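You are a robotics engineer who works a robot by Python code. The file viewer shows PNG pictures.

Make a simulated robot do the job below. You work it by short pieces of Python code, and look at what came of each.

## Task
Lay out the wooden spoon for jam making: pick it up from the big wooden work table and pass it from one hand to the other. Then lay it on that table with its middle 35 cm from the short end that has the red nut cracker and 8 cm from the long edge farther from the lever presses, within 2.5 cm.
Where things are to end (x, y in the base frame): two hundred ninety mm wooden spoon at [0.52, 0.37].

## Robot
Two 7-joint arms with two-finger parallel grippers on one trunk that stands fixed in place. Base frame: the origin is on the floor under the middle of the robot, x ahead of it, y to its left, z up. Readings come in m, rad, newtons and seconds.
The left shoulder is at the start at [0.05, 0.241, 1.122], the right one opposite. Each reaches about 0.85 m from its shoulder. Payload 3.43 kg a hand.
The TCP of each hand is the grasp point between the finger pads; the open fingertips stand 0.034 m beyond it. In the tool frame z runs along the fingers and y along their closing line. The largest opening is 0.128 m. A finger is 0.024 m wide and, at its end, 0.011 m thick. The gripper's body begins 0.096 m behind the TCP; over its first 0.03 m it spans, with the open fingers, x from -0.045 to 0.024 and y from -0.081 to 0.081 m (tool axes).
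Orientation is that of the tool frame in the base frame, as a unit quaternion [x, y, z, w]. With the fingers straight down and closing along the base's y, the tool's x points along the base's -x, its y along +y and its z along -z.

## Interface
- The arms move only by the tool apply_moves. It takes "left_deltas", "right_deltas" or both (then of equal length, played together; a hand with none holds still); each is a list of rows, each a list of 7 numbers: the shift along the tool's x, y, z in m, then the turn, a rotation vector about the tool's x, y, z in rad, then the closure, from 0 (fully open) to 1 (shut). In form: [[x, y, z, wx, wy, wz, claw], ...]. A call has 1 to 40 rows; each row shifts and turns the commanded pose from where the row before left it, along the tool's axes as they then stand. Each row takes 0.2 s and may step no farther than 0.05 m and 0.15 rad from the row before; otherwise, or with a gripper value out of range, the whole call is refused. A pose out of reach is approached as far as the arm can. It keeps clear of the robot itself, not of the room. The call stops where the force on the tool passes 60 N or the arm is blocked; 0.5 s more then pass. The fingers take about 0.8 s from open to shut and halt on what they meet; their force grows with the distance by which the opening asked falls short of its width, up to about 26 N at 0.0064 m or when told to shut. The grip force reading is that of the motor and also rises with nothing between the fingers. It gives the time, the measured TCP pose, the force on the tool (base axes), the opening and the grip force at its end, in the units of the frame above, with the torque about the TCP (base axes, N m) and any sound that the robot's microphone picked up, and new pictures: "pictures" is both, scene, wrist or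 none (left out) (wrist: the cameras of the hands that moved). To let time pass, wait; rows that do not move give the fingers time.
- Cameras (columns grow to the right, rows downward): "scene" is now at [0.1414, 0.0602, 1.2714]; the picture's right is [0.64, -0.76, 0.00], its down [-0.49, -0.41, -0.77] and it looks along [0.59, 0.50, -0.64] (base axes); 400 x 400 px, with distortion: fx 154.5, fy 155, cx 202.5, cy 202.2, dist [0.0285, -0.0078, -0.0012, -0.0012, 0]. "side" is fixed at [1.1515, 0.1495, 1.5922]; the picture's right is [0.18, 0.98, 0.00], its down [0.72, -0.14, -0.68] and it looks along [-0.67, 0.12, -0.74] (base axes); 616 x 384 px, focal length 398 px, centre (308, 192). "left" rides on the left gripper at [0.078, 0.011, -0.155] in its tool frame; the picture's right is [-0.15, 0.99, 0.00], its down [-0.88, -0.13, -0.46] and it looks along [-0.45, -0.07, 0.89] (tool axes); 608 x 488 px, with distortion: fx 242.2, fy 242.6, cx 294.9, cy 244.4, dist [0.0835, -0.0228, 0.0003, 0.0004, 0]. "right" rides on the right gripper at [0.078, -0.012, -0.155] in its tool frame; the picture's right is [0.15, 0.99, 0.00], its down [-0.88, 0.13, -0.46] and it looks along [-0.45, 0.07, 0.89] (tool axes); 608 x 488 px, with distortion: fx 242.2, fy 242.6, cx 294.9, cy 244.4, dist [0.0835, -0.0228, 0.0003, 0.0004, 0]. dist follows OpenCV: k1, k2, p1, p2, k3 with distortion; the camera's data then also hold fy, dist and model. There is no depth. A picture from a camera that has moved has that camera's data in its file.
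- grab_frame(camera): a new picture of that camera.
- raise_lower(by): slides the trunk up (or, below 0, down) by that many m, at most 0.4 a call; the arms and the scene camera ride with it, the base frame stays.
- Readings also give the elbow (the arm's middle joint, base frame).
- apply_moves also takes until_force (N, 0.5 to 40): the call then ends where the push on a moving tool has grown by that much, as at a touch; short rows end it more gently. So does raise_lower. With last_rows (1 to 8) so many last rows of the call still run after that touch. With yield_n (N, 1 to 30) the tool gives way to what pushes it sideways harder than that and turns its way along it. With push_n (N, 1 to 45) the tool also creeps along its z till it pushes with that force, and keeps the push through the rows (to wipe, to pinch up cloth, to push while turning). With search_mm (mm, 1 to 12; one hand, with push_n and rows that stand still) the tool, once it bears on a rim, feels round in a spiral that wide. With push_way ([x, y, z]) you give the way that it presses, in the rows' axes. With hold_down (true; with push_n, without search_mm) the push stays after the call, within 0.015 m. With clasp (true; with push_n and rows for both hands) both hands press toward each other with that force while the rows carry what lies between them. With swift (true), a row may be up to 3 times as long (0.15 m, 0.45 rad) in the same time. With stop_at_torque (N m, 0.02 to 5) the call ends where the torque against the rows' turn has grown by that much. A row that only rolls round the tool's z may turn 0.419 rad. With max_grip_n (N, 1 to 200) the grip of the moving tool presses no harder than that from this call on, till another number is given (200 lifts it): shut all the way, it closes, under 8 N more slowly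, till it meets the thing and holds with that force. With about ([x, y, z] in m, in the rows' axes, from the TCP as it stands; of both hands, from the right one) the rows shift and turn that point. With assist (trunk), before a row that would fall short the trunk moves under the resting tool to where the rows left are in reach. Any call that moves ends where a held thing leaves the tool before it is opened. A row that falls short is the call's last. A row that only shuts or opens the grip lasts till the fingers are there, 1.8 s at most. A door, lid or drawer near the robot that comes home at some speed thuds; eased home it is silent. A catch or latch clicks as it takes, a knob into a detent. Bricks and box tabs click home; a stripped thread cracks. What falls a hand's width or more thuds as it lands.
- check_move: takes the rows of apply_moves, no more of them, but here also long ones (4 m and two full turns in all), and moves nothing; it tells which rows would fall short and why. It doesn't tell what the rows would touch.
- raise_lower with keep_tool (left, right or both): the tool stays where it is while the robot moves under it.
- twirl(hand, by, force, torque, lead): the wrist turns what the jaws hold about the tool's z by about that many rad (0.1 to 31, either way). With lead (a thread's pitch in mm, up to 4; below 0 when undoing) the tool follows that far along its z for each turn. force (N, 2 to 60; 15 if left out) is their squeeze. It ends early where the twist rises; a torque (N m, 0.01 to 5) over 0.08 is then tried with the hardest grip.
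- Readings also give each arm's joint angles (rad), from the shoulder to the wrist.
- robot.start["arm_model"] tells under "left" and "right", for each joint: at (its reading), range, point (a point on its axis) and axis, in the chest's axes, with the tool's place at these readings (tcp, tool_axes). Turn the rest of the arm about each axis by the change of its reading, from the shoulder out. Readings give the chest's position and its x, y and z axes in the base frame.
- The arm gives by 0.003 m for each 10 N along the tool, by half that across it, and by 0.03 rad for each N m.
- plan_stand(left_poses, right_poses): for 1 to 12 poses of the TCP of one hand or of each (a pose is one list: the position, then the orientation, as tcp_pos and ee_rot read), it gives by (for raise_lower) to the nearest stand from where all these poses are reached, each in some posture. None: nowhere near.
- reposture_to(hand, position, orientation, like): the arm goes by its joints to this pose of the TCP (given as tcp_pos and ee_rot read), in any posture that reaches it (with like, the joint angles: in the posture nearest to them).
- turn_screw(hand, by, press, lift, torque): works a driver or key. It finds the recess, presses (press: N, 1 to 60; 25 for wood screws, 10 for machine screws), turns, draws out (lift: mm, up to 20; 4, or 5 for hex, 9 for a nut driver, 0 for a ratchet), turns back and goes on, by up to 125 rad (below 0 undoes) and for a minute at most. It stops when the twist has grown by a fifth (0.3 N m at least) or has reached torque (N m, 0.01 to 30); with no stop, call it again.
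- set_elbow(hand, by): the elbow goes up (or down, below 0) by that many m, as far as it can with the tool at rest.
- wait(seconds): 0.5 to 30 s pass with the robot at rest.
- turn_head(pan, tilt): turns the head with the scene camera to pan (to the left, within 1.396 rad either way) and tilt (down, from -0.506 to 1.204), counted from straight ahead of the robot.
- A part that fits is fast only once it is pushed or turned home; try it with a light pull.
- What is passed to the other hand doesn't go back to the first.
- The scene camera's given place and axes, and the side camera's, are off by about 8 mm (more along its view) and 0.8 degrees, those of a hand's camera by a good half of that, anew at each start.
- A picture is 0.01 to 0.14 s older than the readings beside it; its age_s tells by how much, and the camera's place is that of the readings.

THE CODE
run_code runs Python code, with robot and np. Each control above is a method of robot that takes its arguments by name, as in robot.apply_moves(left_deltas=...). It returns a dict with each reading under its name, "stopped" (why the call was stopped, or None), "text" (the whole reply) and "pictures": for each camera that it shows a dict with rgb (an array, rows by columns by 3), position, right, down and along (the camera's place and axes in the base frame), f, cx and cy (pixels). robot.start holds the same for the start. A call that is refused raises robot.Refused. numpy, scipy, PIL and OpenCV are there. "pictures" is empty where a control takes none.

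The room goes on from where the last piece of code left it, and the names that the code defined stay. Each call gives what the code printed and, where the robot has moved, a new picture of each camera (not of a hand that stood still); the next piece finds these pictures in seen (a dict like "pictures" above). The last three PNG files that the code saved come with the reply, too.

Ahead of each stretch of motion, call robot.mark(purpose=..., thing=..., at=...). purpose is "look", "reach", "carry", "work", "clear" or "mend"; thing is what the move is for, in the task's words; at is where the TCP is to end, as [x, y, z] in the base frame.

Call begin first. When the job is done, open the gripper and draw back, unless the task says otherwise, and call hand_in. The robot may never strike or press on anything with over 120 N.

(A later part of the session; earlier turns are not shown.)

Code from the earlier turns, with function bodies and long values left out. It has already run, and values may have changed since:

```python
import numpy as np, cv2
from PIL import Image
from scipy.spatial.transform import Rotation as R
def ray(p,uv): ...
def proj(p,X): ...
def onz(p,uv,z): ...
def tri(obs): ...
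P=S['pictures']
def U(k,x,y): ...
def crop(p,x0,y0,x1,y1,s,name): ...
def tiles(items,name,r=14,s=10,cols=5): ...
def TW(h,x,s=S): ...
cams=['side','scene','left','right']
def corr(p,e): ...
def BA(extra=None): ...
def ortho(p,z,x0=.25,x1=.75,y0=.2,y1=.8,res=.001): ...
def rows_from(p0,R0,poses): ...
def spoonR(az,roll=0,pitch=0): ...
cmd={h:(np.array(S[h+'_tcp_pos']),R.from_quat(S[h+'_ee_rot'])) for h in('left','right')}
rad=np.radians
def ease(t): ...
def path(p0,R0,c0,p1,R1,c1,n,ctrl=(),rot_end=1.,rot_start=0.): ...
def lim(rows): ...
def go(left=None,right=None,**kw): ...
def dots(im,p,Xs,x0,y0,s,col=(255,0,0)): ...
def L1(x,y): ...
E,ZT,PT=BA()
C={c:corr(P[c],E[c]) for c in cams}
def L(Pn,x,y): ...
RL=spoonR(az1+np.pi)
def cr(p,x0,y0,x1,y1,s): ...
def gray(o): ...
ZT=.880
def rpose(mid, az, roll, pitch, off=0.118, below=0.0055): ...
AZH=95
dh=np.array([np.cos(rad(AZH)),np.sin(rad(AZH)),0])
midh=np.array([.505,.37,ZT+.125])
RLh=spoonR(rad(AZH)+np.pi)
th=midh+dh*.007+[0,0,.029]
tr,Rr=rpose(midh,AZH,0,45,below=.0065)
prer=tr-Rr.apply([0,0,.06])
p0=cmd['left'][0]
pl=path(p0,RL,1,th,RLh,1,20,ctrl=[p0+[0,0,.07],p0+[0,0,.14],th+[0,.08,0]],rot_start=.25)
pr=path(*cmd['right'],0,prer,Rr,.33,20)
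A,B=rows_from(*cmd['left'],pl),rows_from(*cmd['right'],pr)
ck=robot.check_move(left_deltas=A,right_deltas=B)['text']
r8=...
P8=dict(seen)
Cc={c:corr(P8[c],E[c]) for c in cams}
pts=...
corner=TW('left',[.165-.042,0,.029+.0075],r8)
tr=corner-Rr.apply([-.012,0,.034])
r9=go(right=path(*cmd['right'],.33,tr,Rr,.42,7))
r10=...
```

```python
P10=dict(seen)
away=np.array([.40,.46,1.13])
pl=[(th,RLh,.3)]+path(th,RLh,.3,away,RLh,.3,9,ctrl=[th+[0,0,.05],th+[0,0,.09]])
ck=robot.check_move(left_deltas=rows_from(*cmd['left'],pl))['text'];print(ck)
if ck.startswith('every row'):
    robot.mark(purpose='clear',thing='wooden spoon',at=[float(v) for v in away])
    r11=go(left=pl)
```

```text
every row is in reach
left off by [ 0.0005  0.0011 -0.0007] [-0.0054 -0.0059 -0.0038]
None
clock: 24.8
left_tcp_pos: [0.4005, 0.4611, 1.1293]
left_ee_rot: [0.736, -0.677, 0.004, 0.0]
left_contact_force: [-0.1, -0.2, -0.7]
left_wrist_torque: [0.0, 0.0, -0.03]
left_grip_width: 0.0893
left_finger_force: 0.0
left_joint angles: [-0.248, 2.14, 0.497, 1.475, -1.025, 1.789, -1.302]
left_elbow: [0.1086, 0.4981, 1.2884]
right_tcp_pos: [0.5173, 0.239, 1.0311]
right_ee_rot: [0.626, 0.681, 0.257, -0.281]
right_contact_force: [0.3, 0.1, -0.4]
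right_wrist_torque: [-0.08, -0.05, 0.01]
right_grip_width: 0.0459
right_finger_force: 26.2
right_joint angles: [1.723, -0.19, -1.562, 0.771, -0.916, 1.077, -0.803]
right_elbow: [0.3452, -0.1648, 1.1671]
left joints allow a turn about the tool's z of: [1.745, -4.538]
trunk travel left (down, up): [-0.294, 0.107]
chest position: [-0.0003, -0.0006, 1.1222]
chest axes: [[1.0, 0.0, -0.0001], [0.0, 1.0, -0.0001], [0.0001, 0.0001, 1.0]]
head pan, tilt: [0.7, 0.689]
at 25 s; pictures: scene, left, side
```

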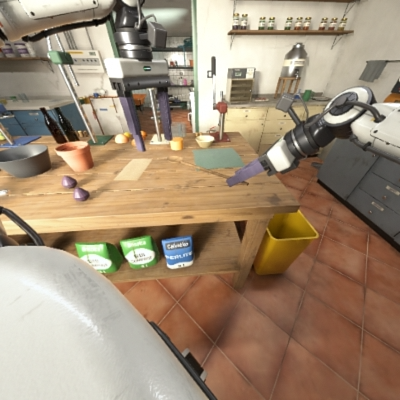

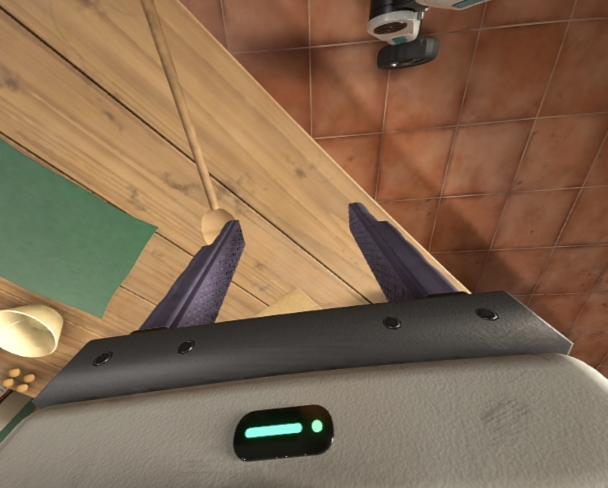

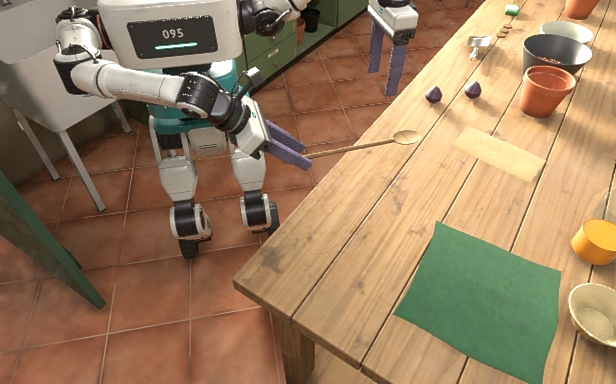

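```python
P11=dict(seen);g=robot.grab_frame(camera='right');P11['right']=g['pictures']['right']
Rm=R.from_quat(r10['right_ee_rot']);pm=np.array(r10['right_tcp_pos'])
mid_t=Rm.inv().apply(TW('left',[.003,0,.029],r10)-pm)
Rsp_t=Rm.inv()*R.from_quat(r10['left_ee_rot'])*R.from_rotvec([0,0,np.pi])
print(mid_t,np.degrees(Rsp_t.as_rotvec()))
cl=corr(P11['left'],E['left']);crr=corr(P11['right'],E['right'])
e1=onz(C['side'],(1214/2.5,0),.878);c0=PT['corner'].copy();ul=(e1-c0);ul[2]=0;ul/=np.linalg.norm(ul);us=np.array([ul[1],-ul[0],0])
def tab(X): return np.array([(X-c0)@ul,(X-c0)@us,X[2]-ZT])
print('given',tab(np.array([.52,.37,ZT])),'edge by left cam',tab(onz(cl,(315,139),ZT)),'measured target',c0+.35*ul+.08*us)
def place(mid,az,roll,dip=0):
    Rs=spoonR(rad(az),rad(roll),-rad(dip));Rt=Rs*Rsp_t.inv()
    return np.array(mid)-Rt.apply(mid_t),Rt,Rs
mid=np.array([.519,.373,ZT+.013]);tf,Rf,Rs=place(mid,105,13,.5)
for x in(-.162,.162):
    print('end',tab(mid+Rs.apply([x,0,0])))
    for y in(-.0235,.0235): print('  slat',x,y,tab(mid+Rs.apply([x,y,.0054])))
for y in(-.034,-.023,.023,.034): print('finger',y,tab(tf+Rf.apply([-.012,y,.034])),tab(tf+Rf.apply([.012,y,.034])))
pr=path(*cmd['right'],1,tf+[0,0,.008],Rf,1,13,ctrl=[tf+[0,0,.06]],rot_end=.8)
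print(tf,robot.check_move(right_deltas=rows_from(*cmd['right'],pr+[(tf-[0,0,.004],Rf,1)]))['text'])
im=cr(P11['right'],200,0,400,300,4);dots(im,crr,[TW('right',mid_t+Rsp_t.apply([x,0,0]),r11) for x in(-.162,0,.128,.162)],200,0,4)
Image.fromarray(np.hstack([cr(P10['right'],200,0,400,300,4),im])).save('a.png')
```

```text
[ 0.0782 -0.0004  0.1141] [ -0.4576 -44.8787  -0.125 ]
given [0.3408 0.0766 0.    ] edge by left cam [ 0.4755 -0.0027  0.    ] measured target [0.5159 0.379  0.8764]
end [ 0.203  -0.0025  0.0144]
  slat -0.162 -0.0235 [ 0.2137 -0.0213  0.0038]
  slat -0.162 0.0235 [0.191  0.0185 0.0144]
end [0.4842 0.1584 0.0116]
  slat 0.162 -0.0235 [0.4949 0.1396 0.0011]
  slat 0.162 0.0235 [0.4722 0.1794 0.0116]
finger -0.034 [ 0.2544 -0.009   0.    ] [ 0.2711 -0.0037  0.0164]
finger -0.023 [0.2491 0.0003 0.0024] [0.2658 0.0056 0.0188]
finger 0.023 [0.2269 0.0393 0.0124] [0.2436 0.0447 0.0288]
finger 0.034 [0.2216 0.0487 0.0148] [0.2383 0.054  0.0312]
[0.549  0.2405 0.9193] every row is in reach
at 25 s; pictures: scene, side, a.png
```

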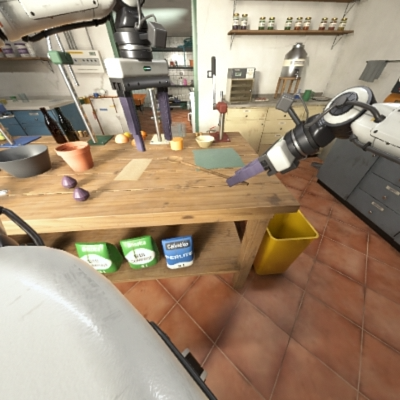

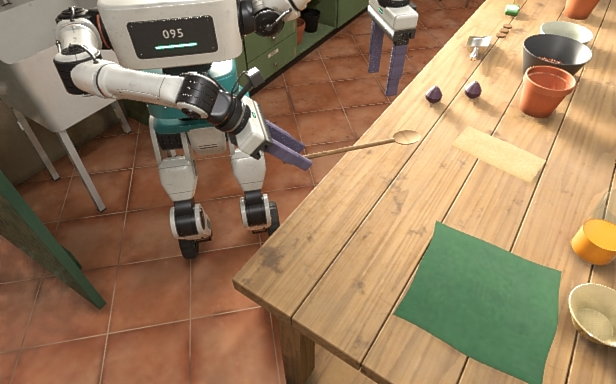

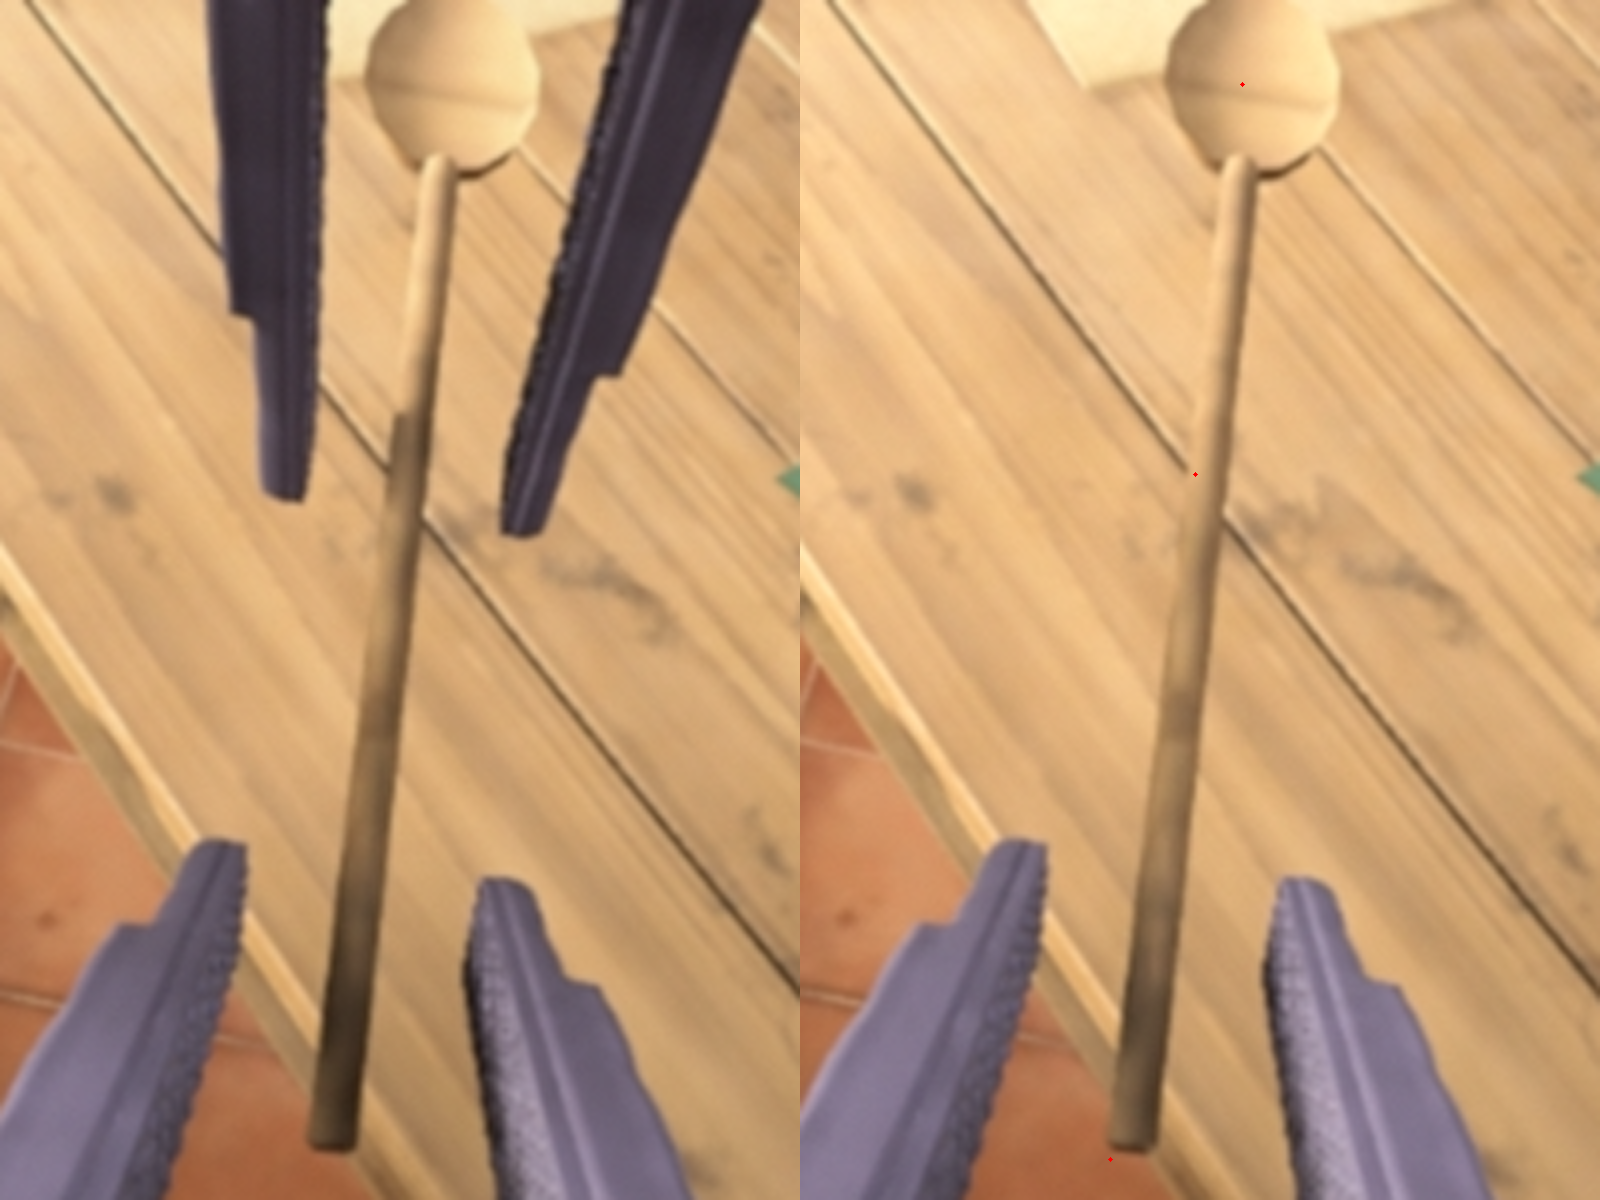

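```python
mid=np.array([.520,.375,ZT+.012]);tf,Rf,Rs=place(mid,105,13.5,.2)
pr=path(*cmd['right'],1,tf+[0,0,.007],Rf,1,13,ctrl=[tf+[0,0,.06]],rot_end=.8)
dn=[(tf+[0,0,z],Rf,1) for z in(.004,.0015,-.0005,-.002)]
ck=robot.check_move(right_deltas=rows_from(*cmd['right'],pr+dn))['text'];print(ck)
if ck.startswith('every row'):
    robot.mark(purpose='carry',thing='wooden spoon',at=[float(v) for v in tf])
    r12=go(right=pr)
    if not r12['stopped'] and np.linalg.norm(r12['right_contact_force'])<2.5:
        r13=go(right=dn,until_force=3)
```

```text
every row is in reach
right off by [-0.0013 -0.0006  0.0009] [-0.0017  0.0003  0.0034]
None
clock: 27.7
left_tcp_pos: [0.4007, 0.4609, 1.1291]
left_ee_rot: [0.738, -0.675, 0.003, -0.001]
left_contact_force: [0.4, 0.3, 0.3]
left_wrist_torque: [-0.03, 0.01, 0.01]
left_grip_width: 0.0893
left_finger_force: 0.0
left_joint angles: [-0.25, 2.143, 0.497, 1.473, -1.025, 1.789, -1.304]
left_elbow: [0.1127, 0.4958, 1.288]
right_tcp_pos: [0.5486, 0.2417, 0.9255]
right_ee_rot: [0.524, 0.757, 0.312, -0.236]
right_contact_force: [-0.3, 0.6, 0.7]
right_wrist_torque: [-0.09, -0.01, -0.03]
right_grip_width: 0.0459
right_finger_force: 25.8
right_joint angles: [1.501, -0.272, -1.56, 0.574, -0.995, 0.993, -1.292]
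right_elbow: [0.3436, -0.1404, 1.1023]
right joints allow a turn about the tool's z of: [4.363, -1.745]
trunk travel left (down, up): [-0.294, 0.107]
chest position: [-0.0004, -0.0007, 1.1222]
chest axes: [[1.0, 0.0, -0.0001], [0.0, 1.0, -0.0001], [0.0001, 0.0001, 1.0]]
head pan, tilt: [0.7, 0.689]
right off by [-0.0007 -0.0002  0.0041] [-0.0017  0.0003  0.0034]
stopped in row 4 (right hand): the force on the tool changed by as much as was asked; the commanded pose now lies on the row's line, as far along as the tool got
clock: 29.3
left_tcp_pos: [0.4006, 0.4608, 1.1292]
left_ee_rot: [0.738, -0.675, 0.003, -0.001]
left_contact_force: [-0.4, 0.0, 0.2]
left_wrist_torque: [0.0, 0.0, 0.01]
left_grip_width: 0.0893
left_finger_force: 0.0
left_joint angles: [-0.25, 2.143, 0.497, 1.473, -1.023, 1.789, -1.304]
left_elbow: [0.1127, 0.4958, 1.288]
right_tcp_pos: [0.5492, 0.2421, 0.9197]
right_ee_rot: [0.524, 0.757, 0.312, -0.236]
right_contact_force: [-0.5, -0.2, 0.7]
right_wrist_torque: [-0.04, 0.0, 0.04]
right_grip_width: 0.0459
right_finger_force: 25.9
right_joint angles: [1.489, -0.274, -1.562, 0.569, -0.997, 0.986, -1.3]
right_elbow: [0.3426, -0.1382, 1.0962]
right joints allow a turn about the tool's z of: [4.363, -1.745]
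trunk travel left (down, up): [-0.293, 0.108]
chest position: [-0.0004, -0.0007, 1.1222]
chest axes: [[1.0, 0.0, 0.0], [0.0, 1.0, 0.0], [0.0, 0.0, 1.0]]
head pan, tilt: [0.7, 0.689]
stopped in row 4 (right hand): the force on the tool changed by as much as was asked; the commanded pose now lies on the row's line, as far along as the tool got
at 29 s; pictures: scene, right, side
```

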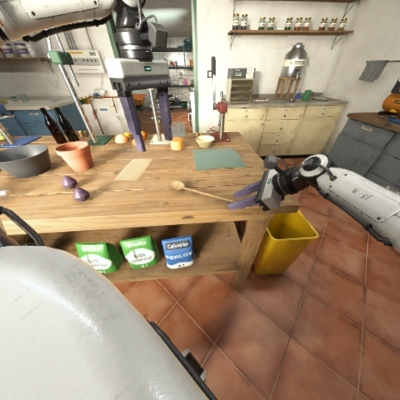

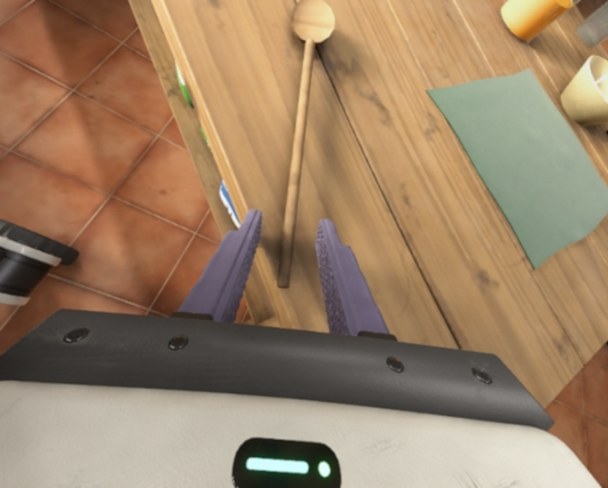

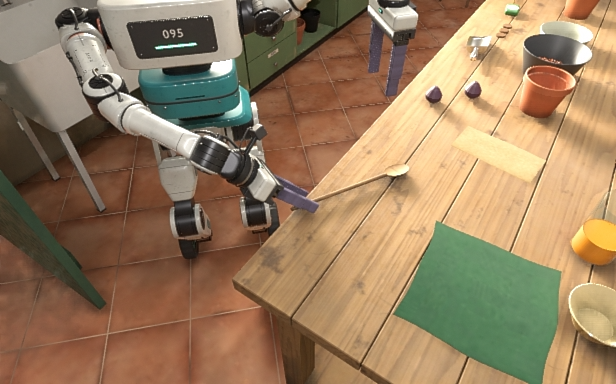

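```python
print('middle now',TW('right',mid_t,r13))
p0=cmd['right'][0];cmd['right']=(p0,Rf)
back=p0+np.array([-.03,-.09,.13])
robot.mark(purpose='clear',thing='wooden spoon',at=[float(v) for v in back])
r14=go(right=[(p0,Rf,.44)],pictures='wrist')
zs=-Rs.apply([0,0,1])
pr=path(p0,Rf,.44,back,Rf,.3,10,ctrl=[p0+[0,-.005,.06]])
ck=robot.check_move(right_deltas=rows_from(*cmd['right'],pr))['text'];print(ck)
if r14['right_grip_width']>.065 and ck.startswith('every row'): r15=go(right=pr)
```

```text
middle now [0.5188 0.3746 0.8939]
right off by [ 0.      0.     -0.0001] [-0.0017  0.0003  0.0034]
None
clock: 29.9
left_tcp_pos: [0.4006, 0.4608, 1.1292]
left_ee_rot: [0.738, -0.675, 0.003, -0.001]
left_contact_force: [-0.5, -0.1, -0.1]
left_mean force: [-0.22, 0.17, -0.03]
left_wrist_torque: [-0.01, 0.01, -0.01]
left_grip_width: 0.0893
left_finger_force: 0.1
left_joint angles: [-0.25, 2.143, 0.497, 1.473, -1.025, 1.789, -1.304]
left_elbow: [0.1127, 0.4958, 1.288]
right_tcp_pos: [0.5492, 0.2421, 0.9196]
right_ee_rot: [0.524, 0.757, 0.312, -0.236]
right_contact_force: [0.5, -0.3, 0.0]
right_mean force: [0.08, 0.66, 0.33]
right_wrist_torque: [0.01, -0.01, 0.0]
right_grip_width: 0.0719
right_finger_force: 0.0
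right_joint angles: [1.489, -0.274, -1.562, 0.569, -0.998, 0.986, -1.3]
right_elbow: [0.3426, -0.1382, 1.0962]
right joints allow a turn about the tool's z of: [4.363, -1.745]
trunk travel left (down, up): [-0.293, 0.108]
chest position: [-0.0004, -0.0007, 1.1222]
chest axes: [[1.0, 0.0, 0.0], [0.0, 1.0, 0.0], [0.0, 0.0, 1.0]]
head pan, tilt: [0.7, 0.689]
every row is in reach
right off by [ 0.0001  0.0004 -0.002 ] [0.0001 0.0034 0.0004]
None
clock: 32.3
left_tcp_pos: [0.4006, 0.4608, 1.1291]
left_ee_rot: [0.738, -0.675, 0.003, -0.001]
left_contact_force: [0.4, -0.4, -1.0]
left_wrist_torque: [0.0, 0.03, 0.03]
left_grip_width: 0.0893
left_finger_force: 0.0
left_joint angles: [-0.25, 2.143, 0.497, 1.473, -1.023, 1.789, -1.304]
left_elbow: [0.1127, 0.4958, 1.288]
right_tcp_pos: [0.5193, 0.1525, 1.0477]
right_ee_rot: [0.525, 0.755, 0.312, -0.237]
right_contact_force: [0.2, 0.2, 0.2]
right_wrist_torque: [-0.01, 0.02, 0.01]
right_grip_width: 0.0887
right_finger_force: 0.0
right_joint angles: [1.723, 0.136, -1.513, 1.157, -0.99, 1.037, -0.995]
right_elbow: [0.3546, -0.2597, 1.1708]
right joints allow a turn about the tool's z of: [4.712, -2.094]
trunk travel left (down, up): [-0.293, 0.108]
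chest position: [-0.0004, -0.0006, 1.1222]
chest axes: [[1.0, 0.0, 0.0], [0.0, 1.0, -0.0001], [0.0, 0.0001, 1.0]]
head pan, tilt: [0.7, 0.689]
at 32 s; pictures: scene, right, side
```

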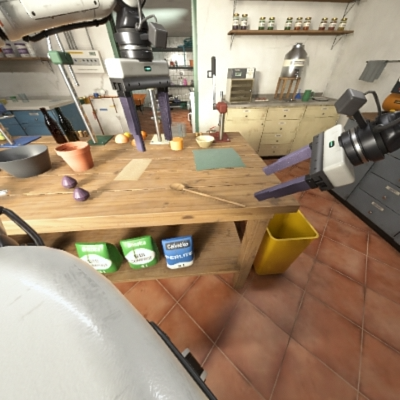

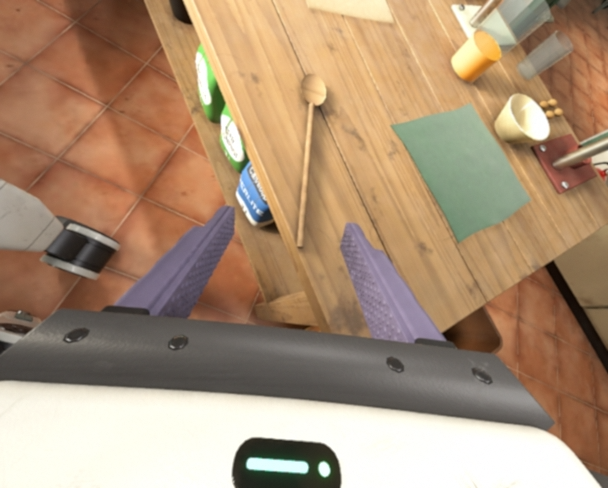

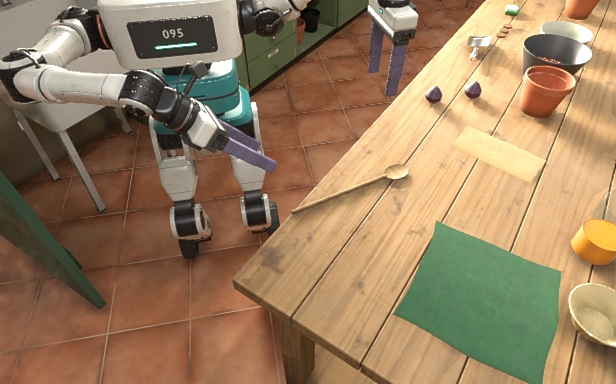

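```python
P15=dict(seen)
for c,he,tp in(('side',(292,211.3),(409.5,168)),('right',(299.7,246.5),(314.5,74))):
    p=corr(P15[c],E[c]);a_,b_=onz(p,he,ZT+.005),onz(p,tp,ZT+.01);m=(a_+b_)/2
    print(c,'middle',m,'from short end / long edge',tab(m)[:2],'length',np.linalg.norm(a_-b_),'handle end',tab(a_)[:2])
im=cr(P15['side'],225,140,445,300,6);dots(im,corr(P15['side'],E['side']),[[.52,.37,ZT+.005]],225,140,6);Image.fromarray(im).save('a.png')
df=cv2.absdiff(P15['side']['rgb'],P['side']['rgb']);Image.fromarray(cv2.resize(np.clip(df.astype(int)*3,0,255).astype(np.uint8),None,fx=2,fy=2)).save('b.png')
```

```text
side middle [0.5226 0.3782 0.8875] from short end / long edge [0.3448 0.0842] length 0.3227770393367473 handle end [0.2064 0.0012]
right middle [0.5228 0.3769 0.8875] from short end / long edge [0.3437 0.0834] length 0.3194580040856119 handle end [0.2036 0.0066]
at 32 s; pictures: a.png, b.png
```

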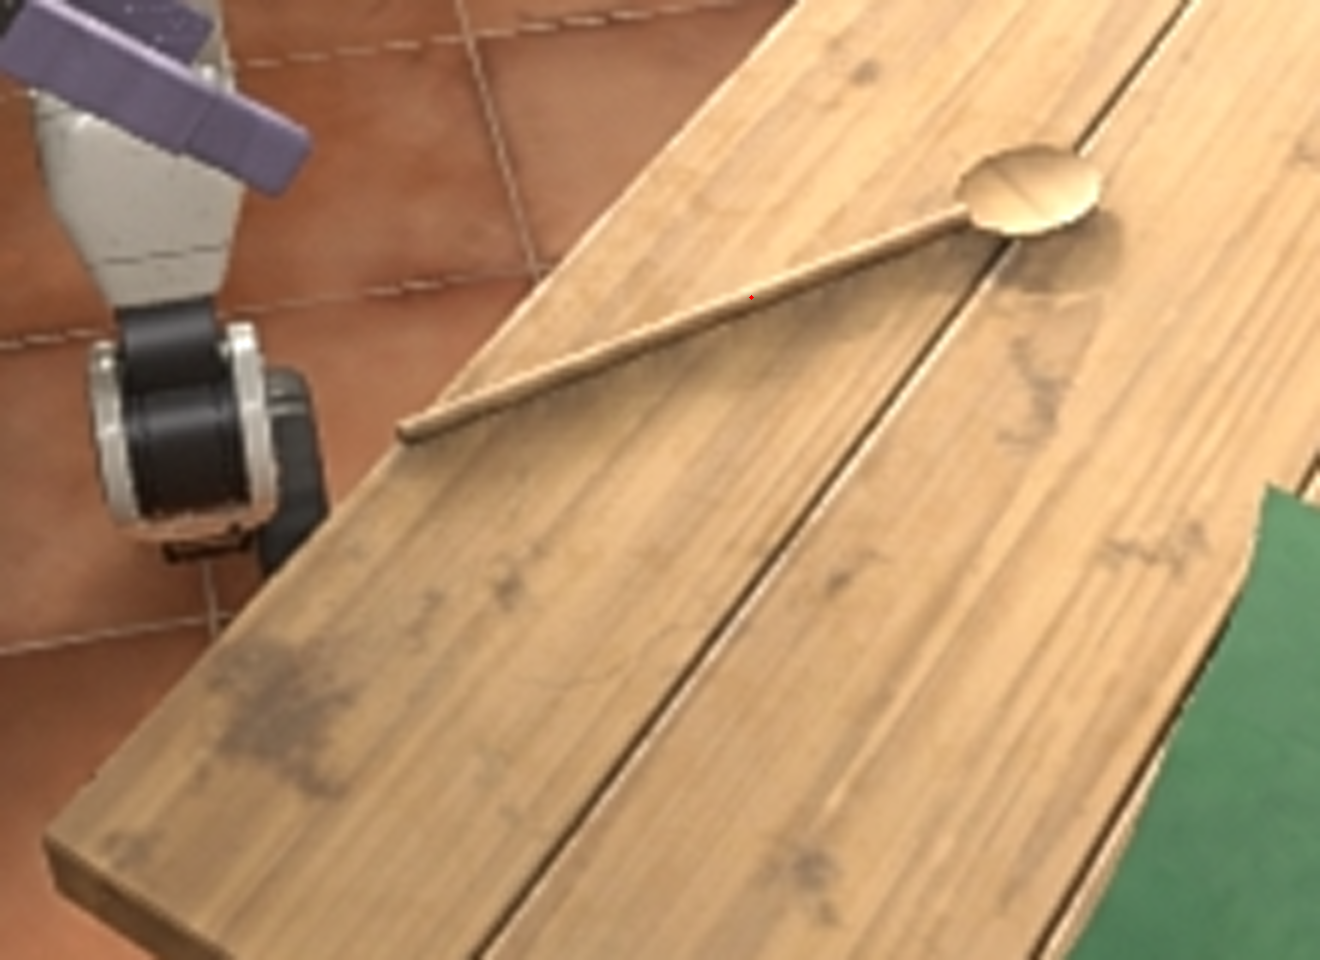

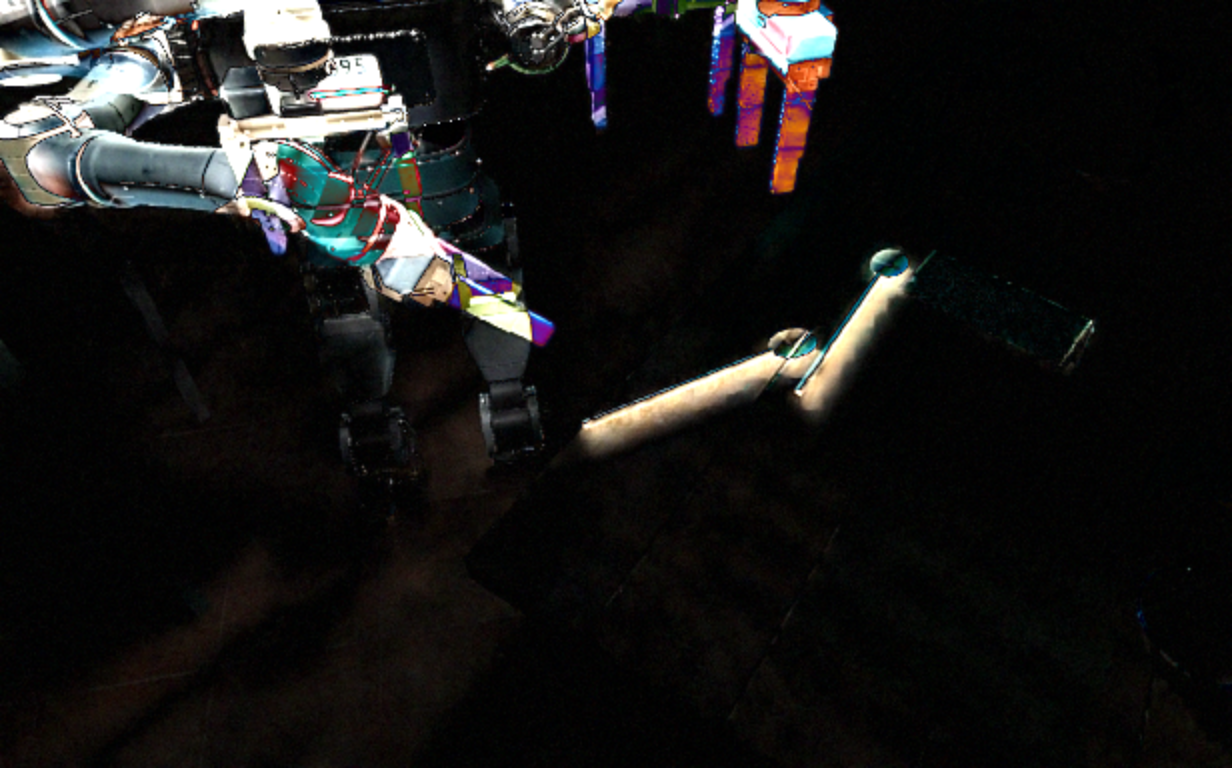

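Request:
hand_in()

```text
Handed in.
```

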